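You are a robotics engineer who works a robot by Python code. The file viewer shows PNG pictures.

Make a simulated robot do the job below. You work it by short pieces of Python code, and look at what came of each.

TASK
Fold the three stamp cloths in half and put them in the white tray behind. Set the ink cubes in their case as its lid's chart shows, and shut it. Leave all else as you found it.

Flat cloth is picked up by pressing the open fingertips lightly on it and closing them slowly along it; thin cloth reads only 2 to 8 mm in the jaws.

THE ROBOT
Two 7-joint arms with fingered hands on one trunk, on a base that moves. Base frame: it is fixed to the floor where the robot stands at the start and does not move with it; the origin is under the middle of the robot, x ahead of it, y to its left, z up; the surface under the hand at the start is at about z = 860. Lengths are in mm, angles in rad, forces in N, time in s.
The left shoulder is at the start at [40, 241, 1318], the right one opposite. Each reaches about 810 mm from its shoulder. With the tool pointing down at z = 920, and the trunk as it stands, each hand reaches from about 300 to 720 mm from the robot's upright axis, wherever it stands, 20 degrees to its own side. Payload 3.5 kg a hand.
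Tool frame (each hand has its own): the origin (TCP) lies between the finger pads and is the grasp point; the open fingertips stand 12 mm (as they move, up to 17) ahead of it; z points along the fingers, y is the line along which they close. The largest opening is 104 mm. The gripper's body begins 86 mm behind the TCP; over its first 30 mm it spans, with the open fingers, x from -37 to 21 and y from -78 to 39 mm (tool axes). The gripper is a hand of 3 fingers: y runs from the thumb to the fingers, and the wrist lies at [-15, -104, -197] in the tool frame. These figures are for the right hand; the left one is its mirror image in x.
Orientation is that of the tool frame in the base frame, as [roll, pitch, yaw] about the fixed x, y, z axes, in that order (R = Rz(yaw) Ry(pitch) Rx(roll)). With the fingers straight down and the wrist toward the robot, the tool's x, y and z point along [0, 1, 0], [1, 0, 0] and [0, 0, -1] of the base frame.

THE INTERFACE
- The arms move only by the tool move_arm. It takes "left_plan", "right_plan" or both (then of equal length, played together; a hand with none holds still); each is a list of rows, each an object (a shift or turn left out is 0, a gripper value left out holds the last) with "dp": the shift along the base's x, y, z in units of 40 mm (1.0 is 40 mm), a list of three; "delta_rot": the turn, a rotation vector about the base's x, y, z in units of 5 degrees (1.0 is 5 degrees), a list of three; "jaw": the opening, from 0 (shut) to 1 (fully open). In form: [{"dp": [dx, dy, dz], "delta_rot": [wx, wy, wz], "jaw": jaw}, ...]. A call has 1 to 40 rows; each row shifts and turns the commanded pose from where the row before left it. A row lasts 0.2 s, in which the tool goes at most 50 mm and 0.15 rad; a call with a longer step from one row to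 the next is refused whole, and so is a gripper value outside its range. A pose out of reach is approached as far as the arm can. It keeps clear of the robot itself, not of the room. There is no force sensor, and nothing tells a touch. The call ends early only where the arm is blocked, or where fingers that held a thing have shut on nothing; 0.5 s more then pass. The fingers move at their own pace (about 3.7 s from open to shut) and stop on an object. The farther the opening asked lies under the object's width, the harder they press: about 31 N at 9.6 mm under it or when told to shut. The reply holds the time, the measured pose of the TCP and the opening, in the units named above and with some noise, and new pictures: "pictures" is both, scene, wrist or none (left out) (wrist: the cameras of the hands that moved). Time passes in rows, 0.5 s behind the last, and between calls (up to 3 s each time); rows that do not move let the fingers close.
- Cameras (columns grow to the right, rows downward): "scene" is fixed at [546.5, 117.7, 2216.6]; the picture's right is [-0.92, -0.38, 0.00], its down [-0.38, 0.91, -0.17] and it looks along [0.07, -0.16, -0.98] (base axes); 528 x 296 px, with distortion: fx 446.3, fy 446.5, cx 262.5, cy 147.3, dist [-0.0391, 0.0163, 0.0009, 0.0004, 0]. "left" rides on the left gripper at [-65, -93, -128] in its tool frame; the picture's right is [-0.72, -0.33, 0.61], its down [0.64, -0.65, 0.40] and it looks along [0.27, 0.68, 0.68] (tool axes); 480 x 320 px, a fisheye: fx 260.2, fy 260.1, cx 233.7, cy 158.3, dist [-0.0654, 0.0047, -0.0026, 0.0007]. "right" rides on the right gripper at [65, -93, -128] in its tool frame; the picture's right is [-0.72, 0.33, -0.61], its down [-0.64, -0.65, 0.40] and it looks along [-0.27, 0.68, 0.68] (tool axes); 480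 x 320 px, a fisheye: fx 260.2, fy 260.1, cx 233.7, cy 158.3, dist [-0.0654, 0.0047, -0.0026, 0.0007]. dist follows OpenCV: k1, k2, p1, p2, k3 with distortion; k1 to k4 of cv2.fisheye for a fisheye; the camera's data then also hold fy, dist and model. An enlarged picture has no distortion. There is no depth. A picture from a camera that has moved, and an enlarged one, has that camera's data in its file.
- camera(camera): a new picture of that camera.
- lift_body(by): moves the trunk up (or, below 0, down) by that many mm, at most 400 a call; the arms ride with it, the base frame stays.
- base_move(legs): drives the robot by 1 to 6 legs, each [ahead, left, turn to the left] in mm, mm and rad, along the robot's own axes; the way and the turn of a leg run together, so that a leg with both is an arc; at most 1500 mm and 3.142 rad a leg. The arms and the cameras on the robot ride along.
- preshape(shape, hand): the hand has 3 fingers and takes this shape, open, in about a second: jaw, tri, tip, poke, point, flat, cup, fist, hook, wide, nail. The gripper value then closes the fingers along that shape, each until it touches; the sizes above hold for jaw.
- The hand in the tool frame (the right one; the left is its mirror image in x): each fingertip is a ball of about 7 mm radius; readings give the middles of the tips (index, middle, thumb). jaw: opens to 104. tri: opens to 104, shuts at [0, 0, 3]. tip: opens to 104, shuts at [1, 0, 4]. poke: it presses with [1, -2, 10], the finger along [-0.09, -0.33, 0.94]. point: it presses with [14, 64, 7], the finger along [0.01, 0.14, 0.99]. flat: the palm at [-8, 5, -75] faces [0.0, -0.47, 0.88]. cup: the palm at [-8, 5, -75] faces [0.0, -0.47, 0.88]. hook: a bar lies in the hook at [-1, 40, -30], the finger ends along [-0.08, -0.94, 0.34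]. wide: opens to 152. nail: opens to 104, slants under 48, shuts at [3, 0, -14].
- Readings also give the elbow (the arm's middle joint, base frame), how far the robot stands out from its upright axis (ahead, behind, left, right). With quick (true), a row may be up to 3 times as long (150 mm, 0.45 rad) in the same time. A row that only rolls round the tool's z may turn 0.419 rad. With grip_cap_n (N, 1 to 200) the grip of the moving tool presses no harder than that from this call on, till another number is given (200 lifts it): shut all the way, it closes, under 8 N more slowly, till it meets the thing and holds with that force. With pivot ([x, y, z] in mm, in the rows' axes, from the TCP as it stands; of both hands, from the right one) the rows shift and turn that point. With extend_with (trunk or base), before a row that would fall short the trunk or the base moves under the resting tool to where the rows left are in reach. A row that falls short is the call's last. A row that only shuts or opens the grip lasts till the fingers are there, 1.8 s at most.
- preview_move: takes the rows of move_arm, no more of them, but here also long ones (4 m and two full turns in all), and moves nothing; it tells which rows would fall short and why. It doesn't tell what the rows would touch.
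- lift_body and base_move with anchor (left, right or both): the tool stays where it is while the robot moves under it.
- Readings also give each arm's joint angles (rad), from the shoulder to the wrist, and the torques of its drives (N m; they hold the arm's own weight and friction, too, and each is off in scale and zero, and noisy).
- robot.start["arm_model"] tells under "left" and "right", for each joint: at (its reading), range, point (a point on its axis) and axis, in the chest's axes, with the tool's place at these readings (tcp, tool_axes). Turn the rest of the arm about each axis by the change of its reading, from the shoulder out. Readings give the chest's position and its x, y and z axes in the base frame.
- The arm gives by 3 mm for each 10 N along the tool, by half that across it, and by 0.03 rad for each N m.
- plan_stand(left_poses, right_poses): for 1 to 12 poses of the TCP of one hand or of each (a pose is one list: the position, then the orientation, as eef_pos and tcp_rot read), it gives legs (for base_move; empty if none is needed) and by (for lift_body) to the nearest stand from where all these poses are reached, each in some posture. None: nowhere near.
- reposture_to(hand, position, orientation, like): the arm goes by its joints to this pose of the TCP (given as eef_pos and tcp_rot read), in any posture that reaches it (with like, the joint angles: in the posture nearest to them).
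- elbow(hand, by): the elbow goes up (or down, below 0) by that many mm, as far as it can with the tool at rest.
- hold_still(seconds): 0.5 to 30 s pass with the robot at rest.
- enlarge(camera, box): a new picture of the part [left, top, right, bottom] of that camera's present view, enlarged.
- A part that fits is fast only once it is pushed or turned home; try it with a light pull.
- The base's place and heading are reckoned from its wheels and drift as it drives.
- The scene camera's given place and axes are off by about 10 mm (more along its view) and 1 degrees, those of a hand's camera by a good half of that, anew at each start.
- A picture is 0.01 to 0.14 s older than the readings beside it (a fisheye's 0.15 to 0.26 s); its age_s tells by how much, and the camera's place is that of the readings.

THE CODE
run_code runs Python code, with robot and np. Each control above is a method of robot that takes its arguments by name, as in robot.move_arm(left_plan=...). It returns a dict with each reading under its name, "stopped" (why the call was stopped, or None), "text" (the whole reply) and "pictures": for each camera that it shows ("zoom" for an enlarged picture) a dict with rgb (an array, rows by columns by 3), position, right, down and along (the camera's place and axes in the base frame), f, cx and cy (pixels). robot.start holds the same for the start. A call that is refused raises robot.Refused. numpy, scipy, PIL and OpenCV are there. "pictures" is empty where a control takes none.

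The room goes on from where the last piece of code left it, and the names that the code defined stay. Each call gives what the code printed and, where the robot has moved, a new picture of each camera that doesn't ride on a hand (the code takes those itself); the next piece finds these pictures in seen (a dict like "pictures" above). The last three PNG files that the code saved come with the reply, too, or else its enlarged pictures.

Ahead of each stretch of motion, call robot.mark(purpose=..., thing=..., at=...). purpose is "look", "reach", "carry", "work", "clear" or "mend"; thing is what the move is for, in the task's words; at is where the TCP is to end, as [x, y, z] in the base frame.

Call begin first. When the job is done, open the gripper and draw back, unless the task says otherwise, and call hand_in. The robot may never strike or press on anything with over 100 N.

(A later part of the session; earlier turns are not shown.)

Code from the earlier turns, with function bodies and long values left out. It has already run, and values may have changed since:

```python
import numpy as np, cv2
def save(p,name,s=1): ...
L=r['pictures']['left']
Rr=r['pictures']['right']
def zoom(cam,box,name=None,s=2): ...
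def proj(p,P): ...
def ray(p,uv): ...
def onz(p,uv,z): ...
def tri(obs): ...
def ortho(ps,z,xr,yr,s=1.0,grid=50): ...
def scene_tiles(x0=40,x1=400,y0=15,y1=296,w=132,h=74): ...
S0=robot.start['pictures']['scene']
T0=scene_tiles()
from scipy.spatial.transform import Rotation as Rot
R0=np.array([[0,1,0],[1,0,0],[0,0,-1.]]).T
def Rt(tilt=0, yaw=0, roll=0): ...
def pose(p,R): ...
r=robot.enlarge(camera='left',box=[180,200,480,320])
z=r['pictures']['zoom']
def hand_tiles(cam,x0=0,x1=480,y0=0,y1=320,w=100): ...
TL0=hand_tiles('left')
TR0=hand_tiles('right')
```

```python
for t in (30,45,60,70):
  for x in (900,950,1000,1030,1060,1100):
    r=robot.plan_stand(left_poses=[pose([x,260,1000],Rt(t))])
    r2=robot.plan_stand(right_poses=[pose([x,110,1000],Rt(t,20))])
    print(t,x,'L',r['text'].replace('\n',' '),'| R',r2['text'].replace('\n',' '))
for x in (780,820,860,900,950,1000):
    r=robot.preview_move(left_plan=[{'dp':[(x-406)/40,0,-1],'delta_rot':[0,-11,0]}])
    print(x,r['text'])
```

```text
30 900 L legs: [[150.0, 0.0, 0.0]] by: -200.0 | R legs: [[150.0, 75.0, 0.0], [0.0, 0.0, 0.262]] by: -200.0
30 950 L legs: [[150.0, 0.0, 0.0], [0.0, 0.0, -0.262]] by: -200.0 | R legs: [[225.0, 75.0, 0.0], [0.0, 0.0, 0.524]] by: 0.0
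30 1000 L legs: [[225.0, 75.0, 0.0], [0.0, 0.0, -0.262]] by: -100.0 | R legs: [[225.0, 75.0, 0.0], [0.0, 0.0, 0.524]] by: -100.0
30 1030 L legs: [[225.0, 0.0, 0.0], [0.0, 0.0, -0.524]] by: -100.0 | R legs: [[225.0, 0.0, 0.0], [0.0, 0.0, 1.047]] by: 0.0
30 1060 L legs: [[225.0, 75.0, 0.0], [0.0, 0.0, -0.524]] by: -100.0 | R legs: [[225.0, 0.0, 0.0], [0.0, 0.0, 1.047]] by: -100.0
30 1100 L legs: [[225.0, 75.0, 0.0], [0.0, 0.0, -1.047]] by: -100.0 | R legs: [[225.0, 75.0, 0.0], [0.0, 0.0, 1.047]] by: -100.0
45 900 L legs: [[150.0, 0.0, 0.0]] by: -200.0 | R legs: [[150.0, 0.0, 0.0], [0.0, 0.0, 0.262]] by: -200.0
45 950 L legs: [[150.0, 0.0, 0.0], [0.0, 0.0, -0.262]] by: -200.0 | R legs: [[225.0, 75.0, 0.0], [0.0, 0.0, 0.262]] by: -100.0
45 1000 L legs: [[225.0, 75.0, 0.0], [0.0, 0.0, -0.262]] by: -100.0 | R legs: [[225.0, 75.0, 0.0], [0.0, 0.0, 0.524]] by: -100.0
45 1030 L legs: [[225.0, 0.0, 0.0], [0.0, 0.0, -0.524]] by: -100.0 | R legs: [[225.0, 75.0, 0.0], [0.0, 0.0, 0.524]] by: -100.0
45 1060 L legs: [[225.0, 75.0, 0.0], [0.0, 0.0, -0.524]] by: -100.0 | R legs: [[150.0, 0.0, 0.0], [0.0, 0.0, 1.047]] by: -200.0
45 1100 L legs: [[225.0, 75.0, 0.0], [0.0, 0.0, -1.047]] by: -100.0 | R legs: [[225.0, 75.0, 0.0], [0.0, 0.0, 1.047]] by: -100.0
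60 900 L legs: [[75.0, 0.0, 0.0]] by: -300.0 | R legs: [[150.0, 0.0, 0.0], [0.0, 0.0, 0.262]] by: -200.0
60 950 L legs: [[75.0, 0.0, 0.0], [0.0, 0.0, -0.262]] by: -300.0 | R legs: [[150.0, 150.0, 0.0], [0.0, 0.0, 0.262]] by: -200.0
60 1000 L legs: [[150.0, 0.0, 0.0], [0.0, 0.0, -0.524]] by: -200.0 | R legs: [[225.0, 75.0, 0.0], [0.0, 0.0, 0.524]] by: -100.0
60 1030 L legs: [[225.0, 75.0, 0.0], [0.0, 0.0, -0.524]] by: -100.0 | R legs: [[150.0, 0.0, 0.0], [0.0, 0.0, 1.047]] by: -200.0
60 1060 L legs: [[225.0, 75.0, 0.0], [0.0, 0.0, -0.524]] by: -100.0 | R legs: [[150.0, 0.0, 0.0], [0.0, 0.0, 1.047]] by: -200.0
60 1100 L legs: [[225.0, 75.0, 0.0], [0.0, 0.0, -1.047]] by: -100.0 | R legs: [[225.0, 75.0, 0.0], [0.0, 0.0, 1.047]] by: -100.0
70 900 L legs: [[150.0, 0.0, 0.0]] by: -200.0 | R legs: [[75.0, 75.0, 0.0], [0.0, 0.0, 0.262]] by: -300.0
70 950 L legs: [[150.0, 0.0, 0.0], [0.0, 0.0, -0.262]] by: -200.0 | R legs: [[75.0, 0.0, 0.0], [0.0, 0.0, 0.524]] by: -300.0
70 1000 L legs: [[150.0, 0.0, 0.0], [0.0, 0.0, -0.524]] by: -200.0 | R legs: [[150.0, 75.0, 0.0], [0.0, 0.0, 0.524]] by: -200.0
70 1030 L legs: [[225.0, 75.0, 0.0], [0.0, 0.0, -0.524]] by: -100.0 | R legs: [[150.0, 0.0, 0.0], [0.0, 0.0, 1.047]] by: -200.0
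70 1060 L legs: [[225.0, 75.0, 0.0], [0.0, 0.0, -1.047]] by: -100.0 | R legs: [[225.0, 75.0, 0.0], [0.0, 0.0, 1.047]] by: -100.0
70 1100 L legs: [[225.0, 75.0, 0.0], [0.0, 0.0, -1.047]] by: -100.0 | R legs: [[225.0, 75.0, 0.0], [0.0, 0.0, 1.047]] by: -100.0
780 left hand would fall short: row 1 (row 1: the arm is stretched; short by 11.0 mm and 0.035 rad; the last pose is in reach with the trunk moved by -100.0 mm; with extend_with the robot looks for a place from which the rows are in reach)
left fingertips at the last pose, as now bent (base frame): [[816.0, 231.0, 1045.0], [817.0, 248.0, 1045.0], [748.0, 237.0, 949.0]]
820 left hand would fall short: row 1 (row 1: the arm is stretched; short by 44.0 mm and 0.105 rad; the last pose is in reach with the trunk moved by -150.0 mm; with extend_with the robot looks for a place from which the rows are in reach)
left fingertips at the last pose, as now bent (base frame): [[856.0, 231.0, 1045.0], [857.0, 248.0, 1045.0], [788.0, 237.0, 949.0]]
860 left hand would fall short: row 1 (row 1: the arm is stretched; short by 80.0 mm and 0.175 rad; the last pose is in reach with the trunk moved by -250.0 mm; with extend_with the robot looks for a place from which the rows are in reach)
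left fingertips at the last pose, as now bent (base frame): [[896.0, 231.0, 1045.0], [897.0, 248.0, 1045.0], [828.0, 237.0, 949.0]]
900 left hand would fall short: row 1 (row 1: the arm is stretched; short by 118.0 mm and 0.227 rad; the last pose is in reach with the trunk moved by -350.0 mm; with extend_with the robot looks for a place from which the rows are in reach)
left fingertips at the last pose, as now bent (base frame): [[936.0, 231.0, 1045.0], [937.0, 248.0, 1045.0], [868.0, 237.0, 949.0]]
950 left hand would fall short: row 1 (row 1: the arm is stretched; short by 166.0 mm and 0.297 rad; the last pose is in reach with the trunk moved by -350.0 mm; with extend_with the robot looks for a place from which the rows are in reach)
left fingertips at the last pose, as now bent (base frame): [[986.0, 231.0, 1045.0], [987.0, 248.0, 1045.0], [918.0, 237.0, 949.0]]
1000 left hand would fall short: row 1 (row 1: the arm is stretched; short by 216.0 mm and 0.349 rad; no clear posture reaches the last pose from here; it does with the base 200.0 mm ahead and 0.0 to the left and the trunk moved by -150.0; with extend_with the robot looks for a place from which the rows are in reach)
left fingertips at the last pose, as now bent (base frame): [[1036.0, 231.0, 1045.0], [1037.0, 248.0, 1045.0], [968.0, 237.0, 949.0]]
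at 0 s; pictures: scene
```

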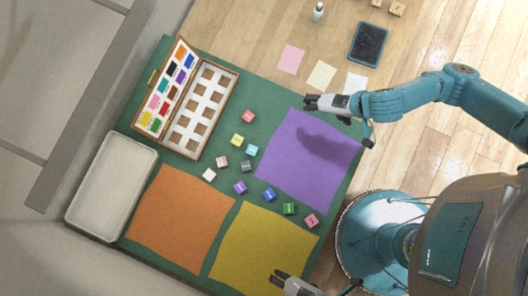

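```python
def best_view(ps,P):
    # the picture with the finest scale that holds P well inside
    best=None
    for p in ps:
        if (np.asarray(P)-p['position'])@p['along']<=0: continue
        u,v=proj(p,P); h,w=p['rgb'].shape[:2]
        m=min(u,v,w-u,h-v)
        if m<6: continue
        sc=np.linalg.norm(proj(p,np.asarray(P)+[1,0,0])-[u,v])*np.linalg.norm(proj(p,np.asarray(P)+[0,1,0])-[u,v])
        s=sc*min(m,40)
        if best is None or s>best[0]: best=(s,p)
    return None if best is None else best[1]
def refine_corner(ps,xy,z,half=20,s=5):
    p=best_view(ps,[xy[0],xy[1],z])
    if p is None: return None,None
    im=ortho(p,z,(xy[0]-half,xy[0]+half),(xy[1]-half,xy[1]+half),s,0)
    f=im.astype(np.float32); g=(f[...,0]-0.75*f[...,1]).astype(np.float32)
    g=cv2.GaussianBlur(g,(0,0),1.5)
    c=np.array([[[half*s,half*s]]],np.float32)
    c=cv2.cornerSubPix(g,c,(45,45),(6,6),(3,100,1e-3))[0,0]
    P=np.array([xy[0]+half-c[1]/s,xy[1]+half-c[0]/s,z])
    cv2.circle(im,(int(c[0]),int(c[1])),3,(255,0,0),1)
    return P,im
def o2w(c,r,xr1,yr1,s): return (xr1-r/s,yr1-c/s)
cS={'o1':(232,220),'o2':(530,238),'o3':(509,540),'o4':(211,521),'y1':(220,554),'y2':(519,567),'y3':(503,869),'p1':(612,563),'p2':(910,591),'p4':(580,864)}
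cL={'o1':(173,266),'o2':(487,285),'o3':(464,601),'y1':(160,616),'y2':(474,630),'y3':(455,947),'y4':(141,933),'p1':(572,627),'p2':(886,658),'p4':(538,944)}
cR={'o1':(148,264),'o2':(468,282),'o3':(447,606),'o4':(126,588),'y1':(138,624),'y2':(459,636),'p1':(558,631),'p2':(879,660),'p3':(845,984)}
OBS=[] # (camera name, told picture, feature, unit ray in the told base frame)
rows=[]
for cam,ps,cs,z_,o in (('scene',[S0]+T0,cS,860,(1100,500,1.2)),('left',[L]+TL0,cL,875,(1100,450,1.3)),('right',[Rr]+TR0,cR,875,(1100,450,1.3))):
    ims=[]
    for k,(c,r) in cs.items():
        xy=o2w(c,r,*o); P,im=refine_corner(ps,xy,z_)
        print(cam,k,np.round(xy,1),P.round(1)); ims.append(im[:200,:200])
        d=P-ps[0]['position']; OBS.append((cam,{a:b for a,b in ps[0].items() if a!='rgb'},k,d/np.linalg.norm(d)))
    while len(ims)<10: ims.append(np.zeros((200,200,3),np.uint8))
    rows.append(np.hstack(ims))
save(np.vstack(rows),'a.png',0.8)
```

```text
scene o1 [916.7 306.7] [916.8 307.2 860. ]
scene o2 [901.7  58.3] [902.4  58.5 860. ]
scene o3 [650.   75.8] [650.7  76.6 860. ]
scene o4 [665.8 324.2] [665.7 325.1 860. ]
scene y1 [638.3 316.7] [638.8 316.7 860. ]
scene y2 [627.5  67.5] [628.   67.8 860. ]
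scene y3 [375.8  80.8] [376.   81.9 860. ]
scene p1 [630.8 -10. ] [630.9  -9.2 860. ]
scene p2 [ 607.5 -258.3] [ 607.  -258.5  860. ]
scene p4 [380.   16.7] [379.8  17.9 860. ]
left o1 [895.4 316.9] [896.2 317.4 875. ]
left o2 [880.8  75.4] [881.2  76.1 875. ]
left o3 [637.7  93.1] [637.3  94.2 875. ]
left y1 [626.2 326.9] [626.4 327.7 875. ]
left y2 [615.4  85.4] [615.3  85.7 875. ]
left y3 [371.5 100. ] [370.9  99.7 875. ]
left y4 [382.3 341.5] [385.  337.6 875. ]
left p1 [617.7  10. ] [617.9  10.7 875. ]
left p2 [ 593.8 -231.5] [ 594.2 -230.9  875. ]
left p4 [373.8  36.2] [374.2  37.6 875. ]
right o1 [896.9 336.2] [896.9 336.6 875. ]
right o2 [883.1  90. ] [884.1  90.3 875. ]
right o3 [633.8 106.2] [633.9 106.1 875. ]
right o4 [647.7 353.1] [648.  353.7 875. ]
right y1 [620.  343.8] [620.3 343.9 875. ]
right y2 [610.8  96.9] [611.3  97.5 875. ]
right p1 [614.6  20.8] [614.7  21.2 875. ]
right p2 [ 592.3 -226.2] [ 592.6 -225.8  875. ]
right p3 [ 343.1 -200. ] [ 343.4 -199.7  875. ]
at 0 s; pictures: a.png
```

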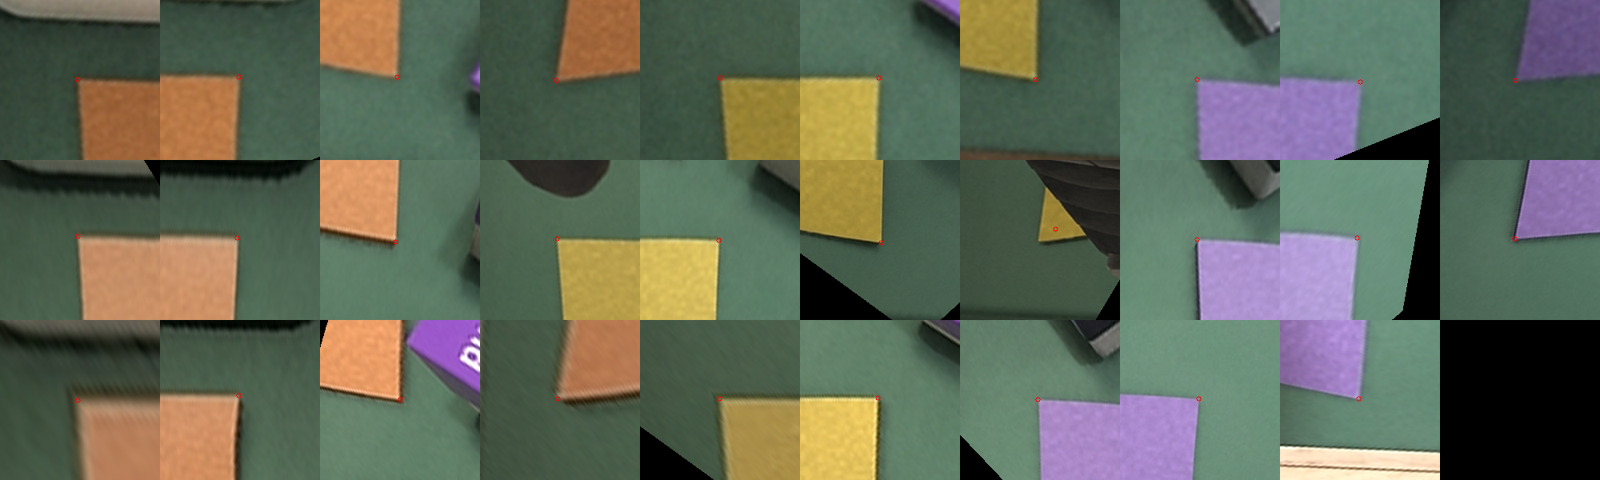

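```python
from scipy.optimize import least_squares
OBS=[o for o in OBS if not(o[0]=='left' and o[2]=='y4')]
CAMS=['scene','left','right']
CAL={c:np.zeros(6) for c in CAMS}
def axes(p): return np.stack([p['right'],p['down'],p['along']],1)
def fix(p,cam,cal=None):
    c=(cal or CAL)[cam]; A=axes(p); q=dict(p)
    U,_,Vt=np.linalg.svd(A); A=U@Vt
    B=A@Rot.from_rotvec(c[3:]).as_matrix()
    q['position']=p['position']+A@c[:3]; q['right'],q['down'],q['along']=B.T
    return q
def BA(OBS,plane=lambda k:k[0] in 'oyp' and k[1].isdigit(),known={},zprior=(862,15),sig=0.0012,verbose=True):
    feats=sorted({o[2] for o in OBS if o[2] not in known})
    X0=[]
    for f in feats:
        os_=[o for o in OBS if o[2]==f]
        if plane(f) or len(os_)<2:
            o=os_[0]; X0.append(o[1]['position']+o[3]*(865-o[1]['position'][2])/o[3][2])
        else:
            A=np.zeros((3,3));b=np.zeros(3)
            for o in os_:
                M=np.eye(3)-np.outer(o[3],o[3]);A+=M;b+=M@o[1]['position']
            X0.append(np.linalg.solve(A+1e-6*np.eye(3),b+1e-6*np.array([700,0,880])))
    x0=np.r_[np.concatenate([CAL[c] for c in CAMS]),865,np.ravel(X0)]
    pre=[]
    for o in OBS:
        U,_,Vt=np.linalg.svd(axes(o[1])); A=U@Vt; pre.append((A,A.T@o[3]))
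    def res(x,parts=False):
        cal={c:x[6*i:6*i+6] for i,c in enumerate(CAMS)}; X=dict(zip(feats,x[19:].reshape(-1,3))); X.update(known)
        RM={c:Rot.from_rotvec(cal[c][3:]).as_matrix() for c in CAMS}
        r=[];e=[]
        for o,(A,dc) in zip(OBS,pre):
            c=cal[o[0]]; pos=o[1]['position']+A@c[:3]; d=A@RM[o[0]]@dc
            v=X[o[2]]-pos; n=np.linalg.norm(v); cr=np.cross(v,d)
            s=o[4] if len(o)>4 else (0.5 if o[0]=='scene' else np.hypot(0.5,sig*n))
            r+=list(cr/s); e.append(np.linalg.norm(cr))
        for f in feats:
            if plane(f): r.append((X[f][2]-x[18])/0.4)
        r+=list(cal['scene'][:3]/[8,8,15])+list(cal['scene'][3:]/0.012)
        for c in CAMS[1:]: r+=list(cal[c][:3]/4)+list(cal[c][3:]/0.008)
        r.append((x[18]-zprior[0])/zprior[1])
        return (cal,X,e) if parts else np.array(r)
    s=least_squares(res,x0,x_scale='jac',loss='soft_l1',f_scale=2.0)
    cal,X,e=res(s.x,True); cov=np.linalg.pinv(s.jac.T@s.jac); sd=np.sqrt(np.diag(cov))
    if verbose:
        print('plane z',s.x[18].round(1),'+-',sd[18].round(1),'cost',round(s.cost,1))
        for i,c in enumerate(CAMS): print(c,cal[c][:3].round(1),np.degrees(cal[c][3:]).round(2),'sd',sd[6*i:6*i+3].round(1),np.degrees(sd[6*i+3:6*i+6]).round(2))
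        print('errs mean %.2f'%np.mean(e),[(o[0],o[2],round(v,1)) for o,v in zip(OBS,e) if v>1.2])
    return cal,X,s.x[18]
cal,X,zt=BA(OBS)
for k in X: print(k,X[k].round(1))
st=robot.start
def toolR(st,h): return Rot.from_euler('xyz',st[h+'_tcp_rot']).as_matrix()
def tips(st,h): return np.array(st[h+'_eef_pos'])+np.array(st[h+'_fingertips'])@toolR(st,h).T
def draw_tips(p,pts,s=2,rad=7):
    im=cv2.resize(p['rgb'],None,fx=s,fy=s,interpolation=cv2.INTER_CUBIC)
    im=(255*(im/255.)**0.7).astype(np.uint8)
    for P in pts:
        uv=(proj(p,P)+0.5)*s-0.5; d=(P-p['position']); d/=np.linalg.norm(d); a=np.cross(d,[0,0,1.]); a/=np.linalg.norm(a); b=np.cross(d,a)
        c=np.array([(proj(p,P+rad*(a*np.cos(t)+b*np.sin(t)))+0.5)*s-0.5 for t in np.linspace(0,6.283,30)])
        cv2.polylines(im,[np.round(c).astype(np.int32)],True,(255,0,0),1)
    return im
zl=zoom('left',[170,100,310,310]); zr=zoom('right',[150,110,290,320])
save(np.hstack([draw_tips(fix(zl,'left',cal),tips(st,'left')),draw_tips(fix(zr,'right',cal),tips(st,'right'))]),'a.png')
z1=zoom('scene',[290,80,378,130]); z2=zoom('scene',[255,246,343,296])
save(np.vstack([draw_tips(fix(z1,'scene',cal),tips(st,'right')),draw_tips(fix(z2,'scene',cal),tips(st,'left'))]),'b.png')
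```

```text
plane z 875.7 +- 5.4 cost 4.9
scene [ 1.1  6.5 10.7] [-0.78  0.07  0.  ] sd [ 6.8  7.8 12.3] [0.36 0.32 0.3 ]
left [-2.5  2.8 -3.3] [-0.06 -0.13 -0.08] sd [3.2 3.6 3.5] [0.23 0.19 0.23]
right [2.6 0.9 6.8] [-0.26  0.14  0.25] sd [3.4 3.2 3.8] [0.24 0.23 0.23]
errs mean 0.12 []
o1 [898.3 323.1 875.6]
o2 [883.3  79.6 875.7]
o3 [637.3  97.3 875.6]
o4 [652.4 341.  875.7]
p1 [617.8  13.3 875.7]
p2 [ 594.3 -230.   875.7]
p3 [ 348.5 -202.8  875.7]
p4 [372.   39.7 875.7]
y1 [625.9 332.7 875.6]
y2 [615.1  88.7 875.7]
y3 [368.3 102.4 875.7]
at 0 s; pictures: a.png, b.png
```

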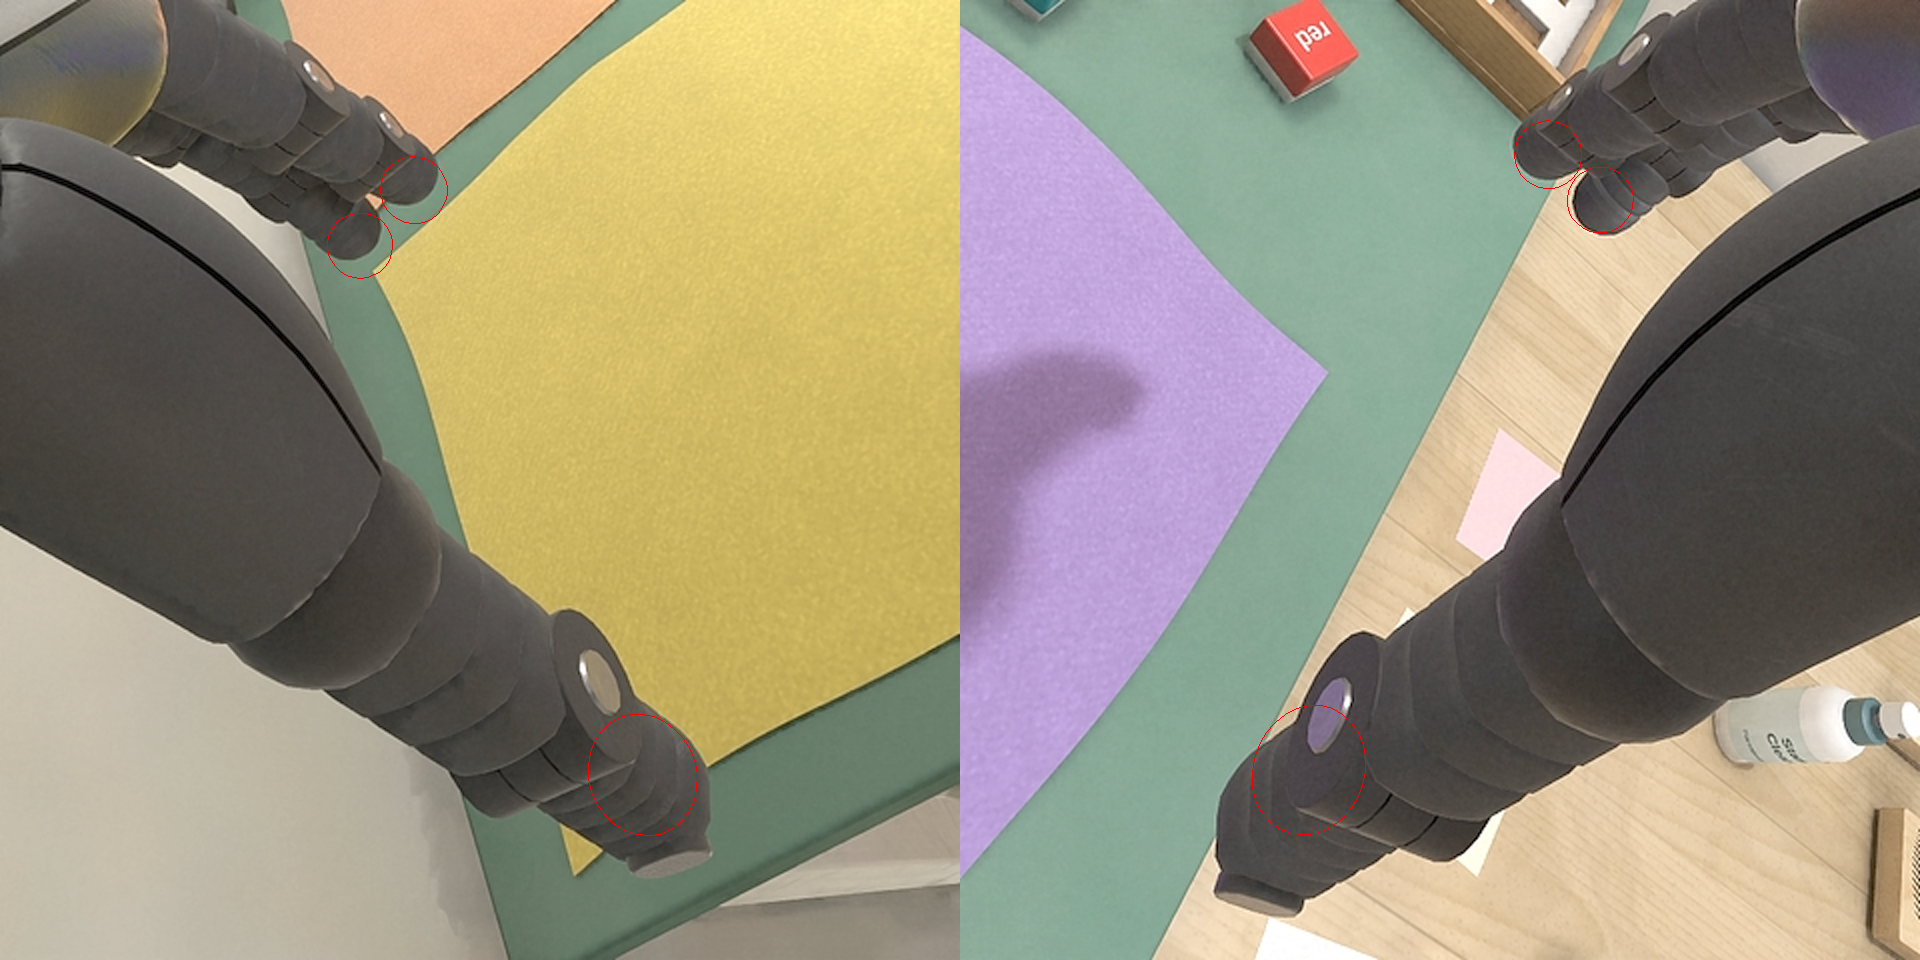

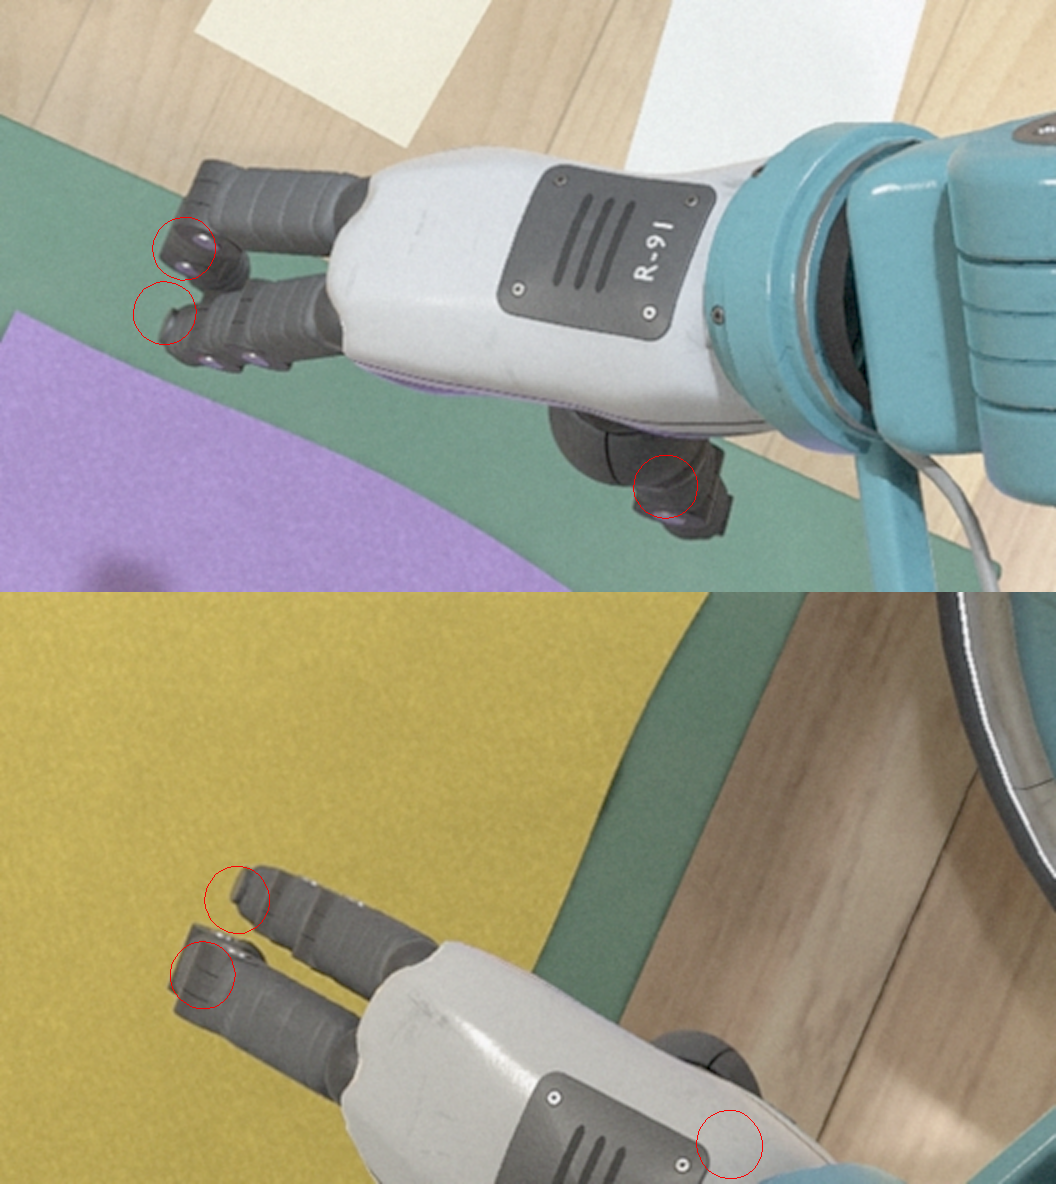

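```python
CAL=cal
def F(ps,cam): return [fix(p,cam) for p in ps]
def multi(z,xr,yr,s,grid=50,views=None):
    views=views or [F([S0]+T0,'scene'),F([L]+TL0,'left'),F([Rr]+TR0,'right')]
    return [ortho(v,z,xr,yr,s,grid) for v in views]
save(np.hstack(multi(905,(860,1120),(0,420),1.5)),'a.png')
save(np.hstack(multi(915,(750,1050),(-300,80),1.65)),'b.png')
save(np.hstack(multi(900,(380,780),(-200,130),1.9)),'c.png')
```

```text
at 0 s; pictures: a.png, b.png, c.png
```

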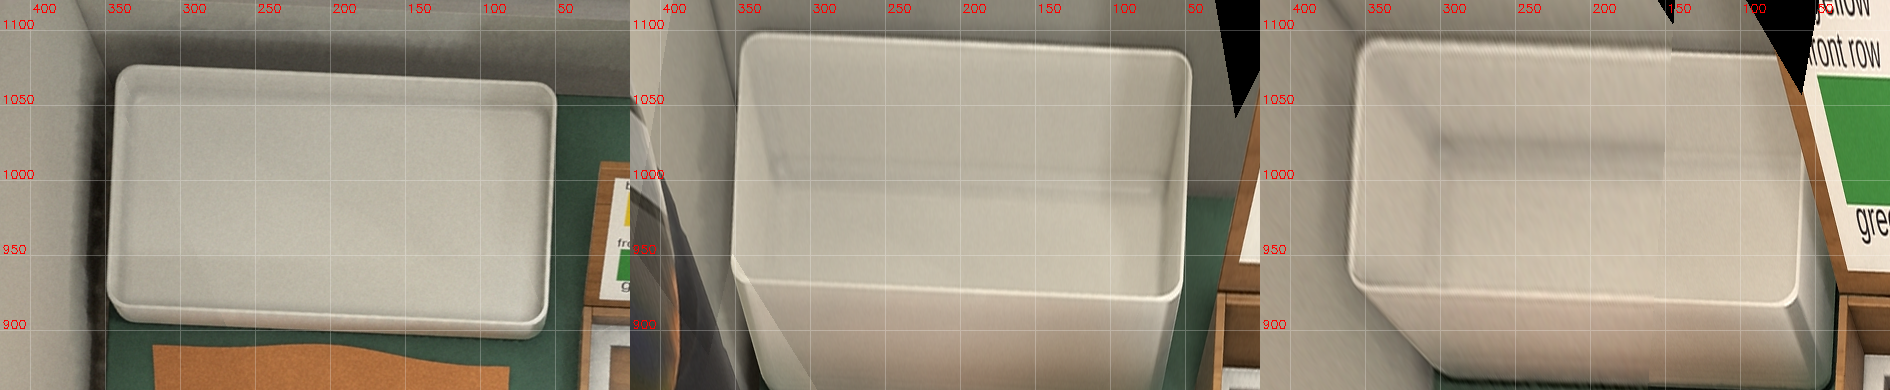

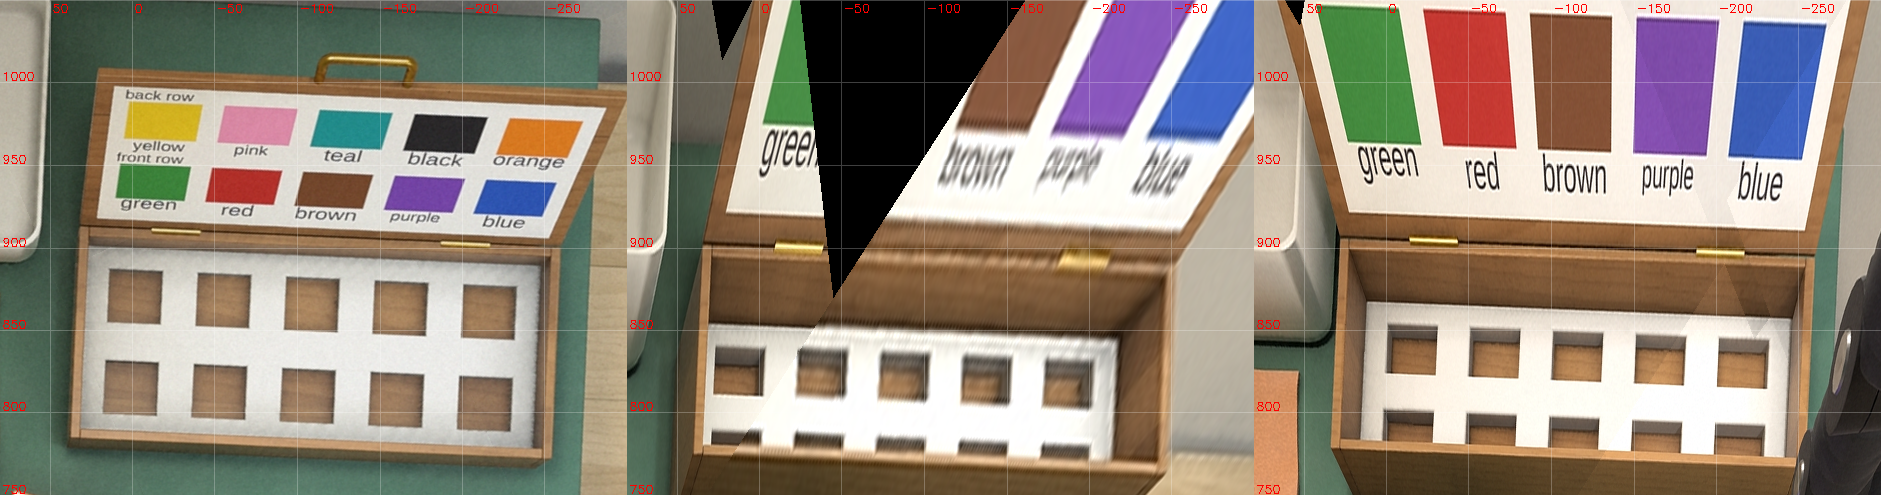

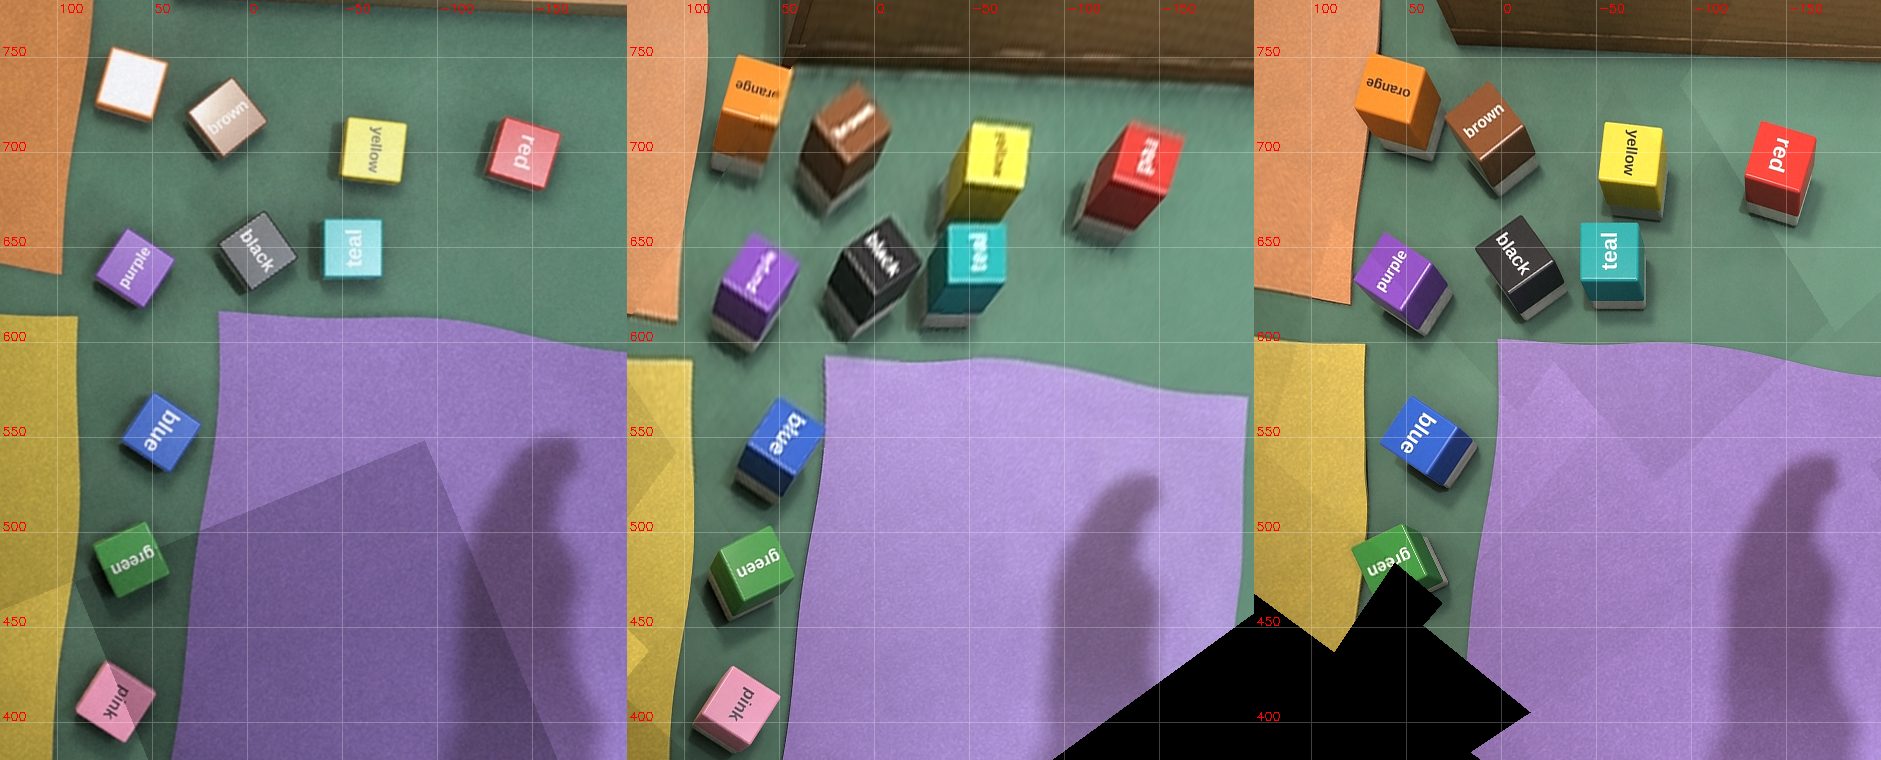

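```python
import re
def prev_txt(x,z,y=237.5):
    r=robot.preview_move(left_plan=[{'dp':[(x-406.2)/40,(y-237.5)/40,(z-1038.8)/40],'delta_rot':[0,-11,0]}])
    t=r['text'].split('\n')[0]
    m=re.search(r'in reach with the trunk moved by (-?[\d.]+)',t)
    if m: return float(m.group(1))
    if 'fall short' not in t: return 0
    return None
for z_ in (1150,1000,900):
    out=[];last='x'
    for x in range(700,1060,10):
        v=prev_txt(x,z_)
        if v!=last: out.append((x,v)); last=v
    print(z_,out)
```

```text
1150 [(700, 0), (830, -150.0), (850, -200.0), (860, -100.0), (870, -150.0), (890, -200.0), (900, -250.0), (910, -300.0), (920, -350.0), (930, None)]
1000 [(700, 0), (780, -100.0), (800, -150.0), (830, -200.0), (860, -250.0), (880, -300.0), (900, -350.0), (920, -400.0), (940, -300.0), (950, -350.0), (970, -400.0), (980, None)]
900 [(700, -100.0), (750, -150.0), (790, -200.0), (830, -250.0), (860, -300.0), (900, -350.0), (930, -400.0), (950, -350.0), (970, -400.0), (990, None)]
at 0 s; pictures: scene
```

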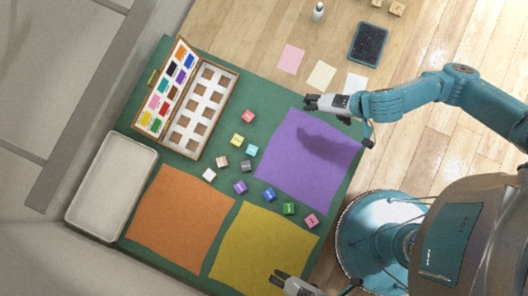

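```python
AM=robot.start['arm_model']
def fk(h,q):
    m=AM[h]; R=np.eye(3); t=np.zeros(3); pts=[]
    for i in range(7):
        a=np.array(m['axis'][i]); a=a/np.linalg.norm(a); p=np.array(m['point'][i]); pts.append(R@p+t)
        Ri=Rot.from_rotvec(a*(q[i]-m['at'][i])).as_matrix()
        t=R@(p-Ri@p)+t; R=R@Ri
    U,_,Vt=np.linalg.svd(np.array(m['tool_axes']).T)
    return R@np.array(m['tcp'])+t, R@(U@Vt), np.array(pts)
def chest_guess(bx,by,th,lift):
    ph=0.055-0.001*lift; Rz=Rot.from_euler('z',th).as_matrix()
    return np.array([bx,by,0])+Rz@np.array([20-0.33*lift,0,1318.7+lift]), Rz@Rot.from_euler('y',ph).as_matrix()
def chest_of(st): return np.array(st['chest position']),np.array(st['chest axes']).T
def ik(h,ch,P,R,q0=None,w=0.02):
    m=AM[h]; q0=np.array(m['at'] if q0 is None else q0); lo,hi=np.array(m['range']).T
    Pc=ch[1].T@(np.array(P)-ch[0]); Rc=ch[1].T@R
    def f(q):
        p,r,_=fk(h,q); return np.r_[p-Pc,200*Rot.from_matrix(r@Rc.T).as_rotvec(),w*10*(q-q0)]
    s=least_squares(f,np.clip(q0,lo+0.03,hi-0.03),bounds=(lo+0.02,hi-0.02))
    p,r,pts=fk(h,s.x); return s.x,np.linalg.norm(s.fun[:6]),pts@ch[1].T+ch[0]
WR={'right':np.array([-15,-104,-197.]),'left':np.array([15,-104,-197.])}
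def stretch(h,ch,P,R):
    sh=ch[0]+ch[1]@np.array([20,240.5 if h=='left' else -240.5,0]); return np.linalg.norm(np.array(P)+R@WR[h]-sh)
for stand in [(215,20,.15,-100),(215,20,.21,-100),(215,50,.17,-100),(205,30,.17,-150),(205,50,.15,-150),(185,50,.15,-200)]:
    ch=chest_guess(*stand)
    print(stand,[ (t,round(stretch('left',ch,[1035,287,990],Rt(t,0))),round(stretch('right',ch,[1027,112,990],Rt(t,15))),round(stretch('right',ch,[1027,112,990],Rt(t,25)))) for t in (30,45,55)],
      [(t,round(stretch('left',ch,[940,287,915],Rt(t,0))),round(stretch('right',ch,[932,112,915],Rt(t,15)))) for t in (15,30)])
for x in (960,980,1000,1020):
    print(x,robot.plan_stand(left_poses=[pose([x,287,990],Rt(50,0))],right_poses=[pose([x-8,112,990],Rt(50,20))])['text'].replace('\n',' '))
```

```text
(215, 20, 0.15, -100) [(30, 606, 594, 595), (45, 594, 583, 583), (55, 598, 587, 587)] [(15, 556, 554), (30, 534, 533)]
(215, 20, 0.21, -100) [(30, 621, 580, 580), (45, 608, 569, 568), (55, 612, 573, 573)] [(15, 570, 540), (30, 548, 519)]
(215, 50, 0.17, -100) [(30, 610, 577, 579), (45, 598, 566, 568), (55, 601, 570, 572)] [(15, 560, 536), (30, 537, 515)]
(205, 30, 0.17, -150) [(30, 597, 571, 572), (45, 581, 556, 556), (55, 581, 556, 557)] [(15, 544, 527), (30, 517, 502)]
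(205, 50, 0.15, -150) [(30, 592, 568, 570), (45, 575, 552, 554), (55, 576, 553, 555)] [(15, 538, 523), (30, 511, 497)]
(185, 50, 0.15, -200) [(30, 593, 568, 570), (45, 572, 547, 549), (55, 569, 545, 546)] [(15, 536, 520), (30, 505, 489)]
960 legs: [[225.0, 75.0, 0.0]] by: -100.0
980 legs: [[225.0, 75.0, 0.0]] by: -100.0
1000 legs: None by: None
1020 legs: None by: None
at 0 s; pictures: scene
```

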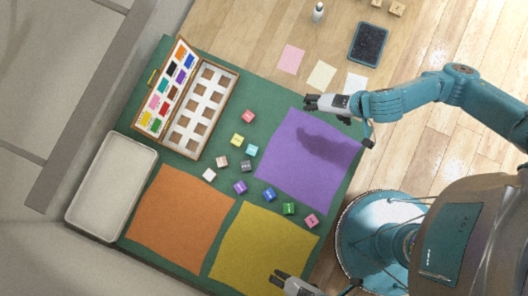

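```python
ST=robot.start
def show(r,keys=('left_eef_pos','right_eef_pos','left_finger_gap','right_finger_gap','left_elbow','right_elbow','robot x, y, heading','stands out','chest position')):
    print('t',r.get('t'),'stopped',r['stopped'],{k.replace('left','L').replace('right','R'):r.get(k) for k in keys})
def upd(r):
    global ST
    ST=r; show(r); return r
robot.mark(purpose='reach',thing='yellow stamp cloth',at=[504,303,885])
r=upd(robot.base_move(legs=[[0,-42,0.17]]))
print(r['text'])
CAMPOSE={}
def told(cam):
    return robot.camera(camera=cam)['pictures'][cam]
def zoom_at(cam,p,P,half=25,g=None):
    # p: told picture of the camera as it stands; P in the robot's own (odometry) frame
    q=fix(p,cam); P=np.asarray(P,float); d=P-q['position']
    if d@q['along']<0.3*np.linalg.norm(d): return None
    uv=proj(q,P); h,w=p['rgb'].shape[:2]
    hw=max(half*p['f']/np.linalg.norm(d)*1.2,24 if cam!='scene' else 25)
    hx=hw if cam!='scene' else hw*528/296
    if uv[0]<-5 or uv[0]>w+5 or uv[1]<-5 or uv[1]>h+5: return None
    hx=min(hx,w/2); hw=min(hw,h/2)
    u=np.clip(uv[0],hx,w-hx); v=np.clip(uv[1],hw,h-hw)
    return robot.enlarge(camera=cam,box=[int(u-hx),int(v-hw),int(u+hx),int(v+hw)])['pictures']['zoom']
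def see_corners(cam,feats,X,shift=lambda P:P):
    p=told(cam); out=[]; ims=[]
    for k in feats:
        P=shift(X[k]); z=zoom_at(cam,p,P)
        if z is None: continue
        q=fix(z,cam); Q,im=refine_corner([q],P[:2],P[2])
        if Q is None: continue
        Q,im=refine_corner([q],Q[:2],P[2])
        if Q is None: continue
        d=ray(z,proj(q,Q)); out.append((cam,{a:b for a,b in p.items() if a!='rgb'},k,d))
        im=im[:200,:200].copy(); cv2.putText(im,cam[0]+' '+k+' %.1f %.1f'%tuple((Q-P)[:2]),(3,15),0,0.5,(255,255,255),1); ims.append(im)
    return out,ims,p
def sheet(ims,name,n=8):
    ims=list(ims)
    if not ims: return
    while len(ims)%n: ims.append(np.zeros_like(ims[0]))
    save(np.vstack([np.hstack(ims[i:i+n]) for i in range(0,len(ims),n)]),name)
X['y4']=np.array([382.5,348,875.7])
oL1,i1,pL1=see_corners('left',list(X),X); oR1,i2,pR1=see_corners('right',list(X),X)
sheet(i1+i2,'a.png'); ST1=ST
S1=told('scene'); B1=zoom('scene',[330,150,528,296],'b.png')
```

```text
t 1.4 stopped None {'L_eef_pos': [361.5, 263.1, 1038.8], 'R_eef_pos': [529.1, -148.8, 1067.0], 'L_finger_gap': 103.7, 'R_finger_gap': 103.5, 'L_elbow': [61.0, 310.0, 1041.0], 'R_elbow': [291.0, -380.0, 1123.0], 'robot x, y, heading': [4.8, -38.8, 0.183], 'stands out': [570.0, 240.0, 400.0, 460.0], 'chest position': [23.3, -39.0, 1318.7]}
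t: 1.4
left_eef_pos: [361.5, 263.1, 1038.8]
left_tcp_rot: [3.142, 0.0, 1.749]
left_finger_gap: 103.7
left_shape: jaw
left_fingertips: [[-6.5, 58.2, 2.8], [11.1, 59.0, 4.7], [0.0, -58.6, 1.4]]
left_joint angles: [0.234, 0.337, -0.126, 2.361, 0.248, -1.833, 0.335]
left_joint torques: [7.48, 2.51, 2.13, 3.06, -0.29, 0.38, -0.01]
left_elbow: [61.0, 310.0, 1041.0]
right_eef_pos: [529.1, -148.8, 1067.0]
right_tcp_rot: [-3.142, 0.0, 1.749]
right_finger_gap: 103.5
right_shape: jaw
right_fingertips: [[5.5, 58.0, 2.8], [-10.2, 59.4, 3.6], [0.0, -59.2, 1.6]]
right_joint angles: [0.719, 0.545, -0.574, 2.014, 0.466, -1.698, 0.703]
right_joint torques: [10.32, 2.26, 3.4, 3.63, -0.29, 0.69, -0.07]
right_elbow: [291.0, -380.0, 1123.0]
trunk travel left (down, up): [-413.0, 341.0]
robot x, y, heading: [4.8, -38.8, 0.183]
stands out: [570.0, 240.0, 400.0, 460.0]
chest position: [23.3, -39.0, 1318.7]
chest axes: [[0.9827, 0.1767, -0.055], [-0.1769, 0.9842, 0.0003], [0.0542, 0.0094, 0.9985]]
at 1 s; pictures: scene, a.png, b.png
```

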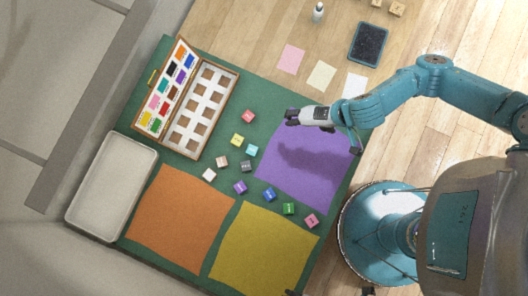

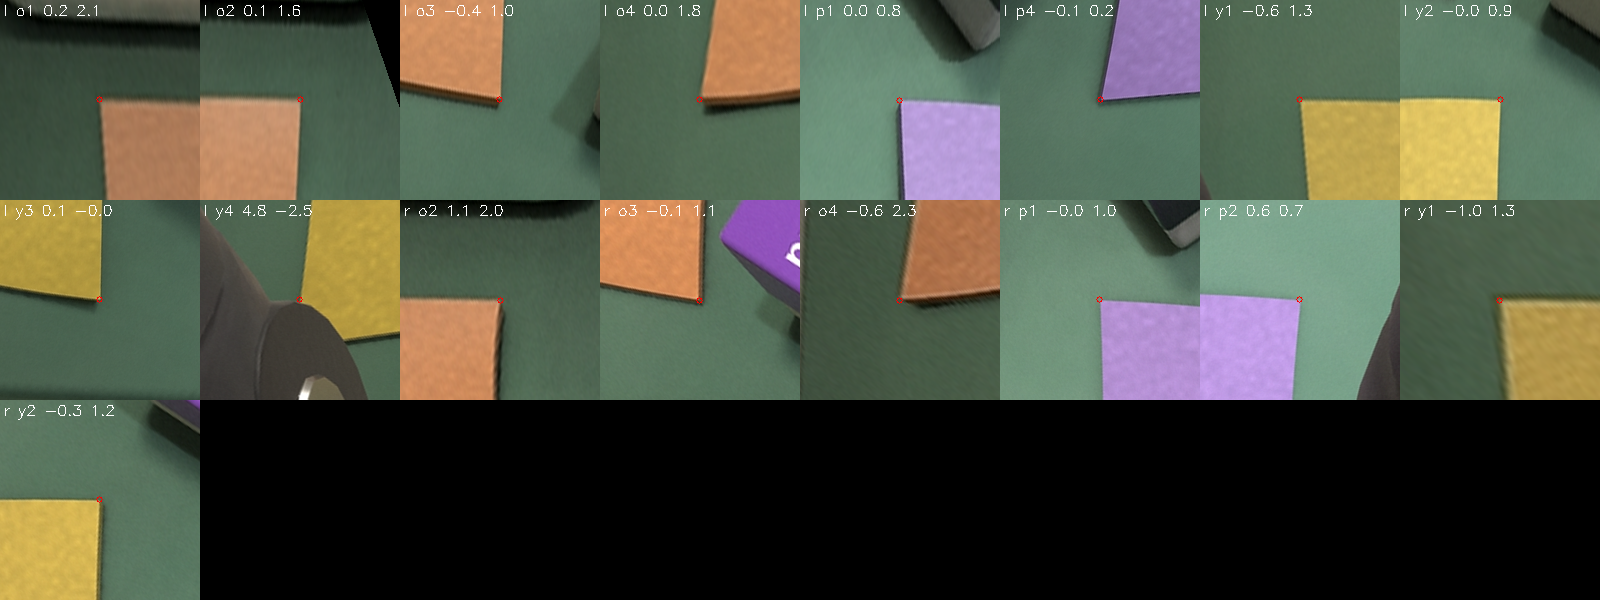

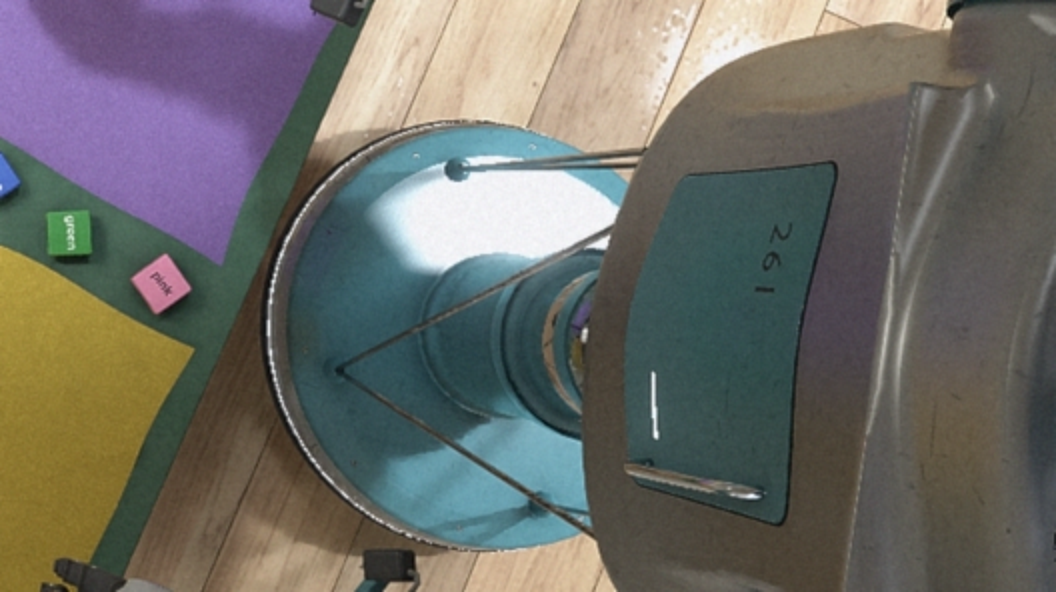

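```python
oL1=[o for o in oL1 if o[2]!='y4']
robot.mark(purpose='reach',thing='yellow stamp cloth',at=[504,303,885])
r=upd(robot.lift_body(by=-110))
print(r['text'])
oL2,i1,pL2=see_corners('left',list(X),X); oR2,i2,pR2=see_corners('right',list(X),X)
sheet(i1+i2,'a.png'); ST2=ST
B2=zoom('scene',[330,150,528,296],'b.png')
```

```text
t 2.6 stopped the arm was blocked; the commanded pose is now the measured one {'L_eef_pos': [362.9, 263.1, 1005.8], 'R_eef_pos': [529.4, -148.6, 1031.2], 'L_finger_gap': 103.7, 'R_finger_gap': 103.7, 'L_elbow': [60.0, 314.0, 1011.0], 'R_elbow': [288.0, -373.0, 1081.0], 'robot x, y, heading': [4.9, -39.0, 0.183], 'stands out': [570.0, 240.0, 400.0, 450.0], 'chest position': [29.2, -39.1, 1289.4]}
t: 2.6
left_eef_pos: [362.9, 263.1, 1005.8]
left_tcp_rot: [3.14, -0.002, 1.749]
left_finger_gap: 103.7
left_shape: jaw
left_fingertips: [[-6.5, 58.2, 2.8], [11.1, 59.0, 4.7], [0.0, -58.6, 1.4]]
left_joint angles: [0.227, 0.349, -0.127, 2.374, 0.25, -1.819, 0.346]
left_joint torques: [4.89, 4.11, 2.7, 2.82, -0.34, 0.41, -0.06]
left_elbow: [60.0, 314.0, 1011.0]
right_eef_pos: [529.4, -148.6, 1031.2]
right_tcp_rot: [3.141, -0.002, 1.751]
right_finger_gap: 103.7
right_shape: jaw
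right_fingertips: [[5.5, 58.0, 2.8], [-10.2, 59.4, 3.6], [0.0, -59.2, 1.6]]
right_joint angles: [0.684, 0.511, -0.531, 2.033, 0.422, -1.712, 0.667]
right_joint torques: [9.93, 2.07, 3.26, 3.46, -0.31, 0.78, -0.04]
right_elbow: [288.0, -373.0, 1081.0]
trunk travel left (down, up): [-383.0, 371.0]
robot x, y, heading: [4.9, -39.0, 0.183]
stands out: [570.0, 240.0, 400.0, 450.0]
chest position: [29.2, -39.1, 1289.4]
chest axes: [[0.9817, 0.1768, -0.0705], [-0.1772, 0.9842, 0.001], [0.0696, 0.0115, 0.9975]]
stopped: the arm was blocked; the commanded pose is now the measured one
at 3 s; pictures: scene, a.png, b.png
```

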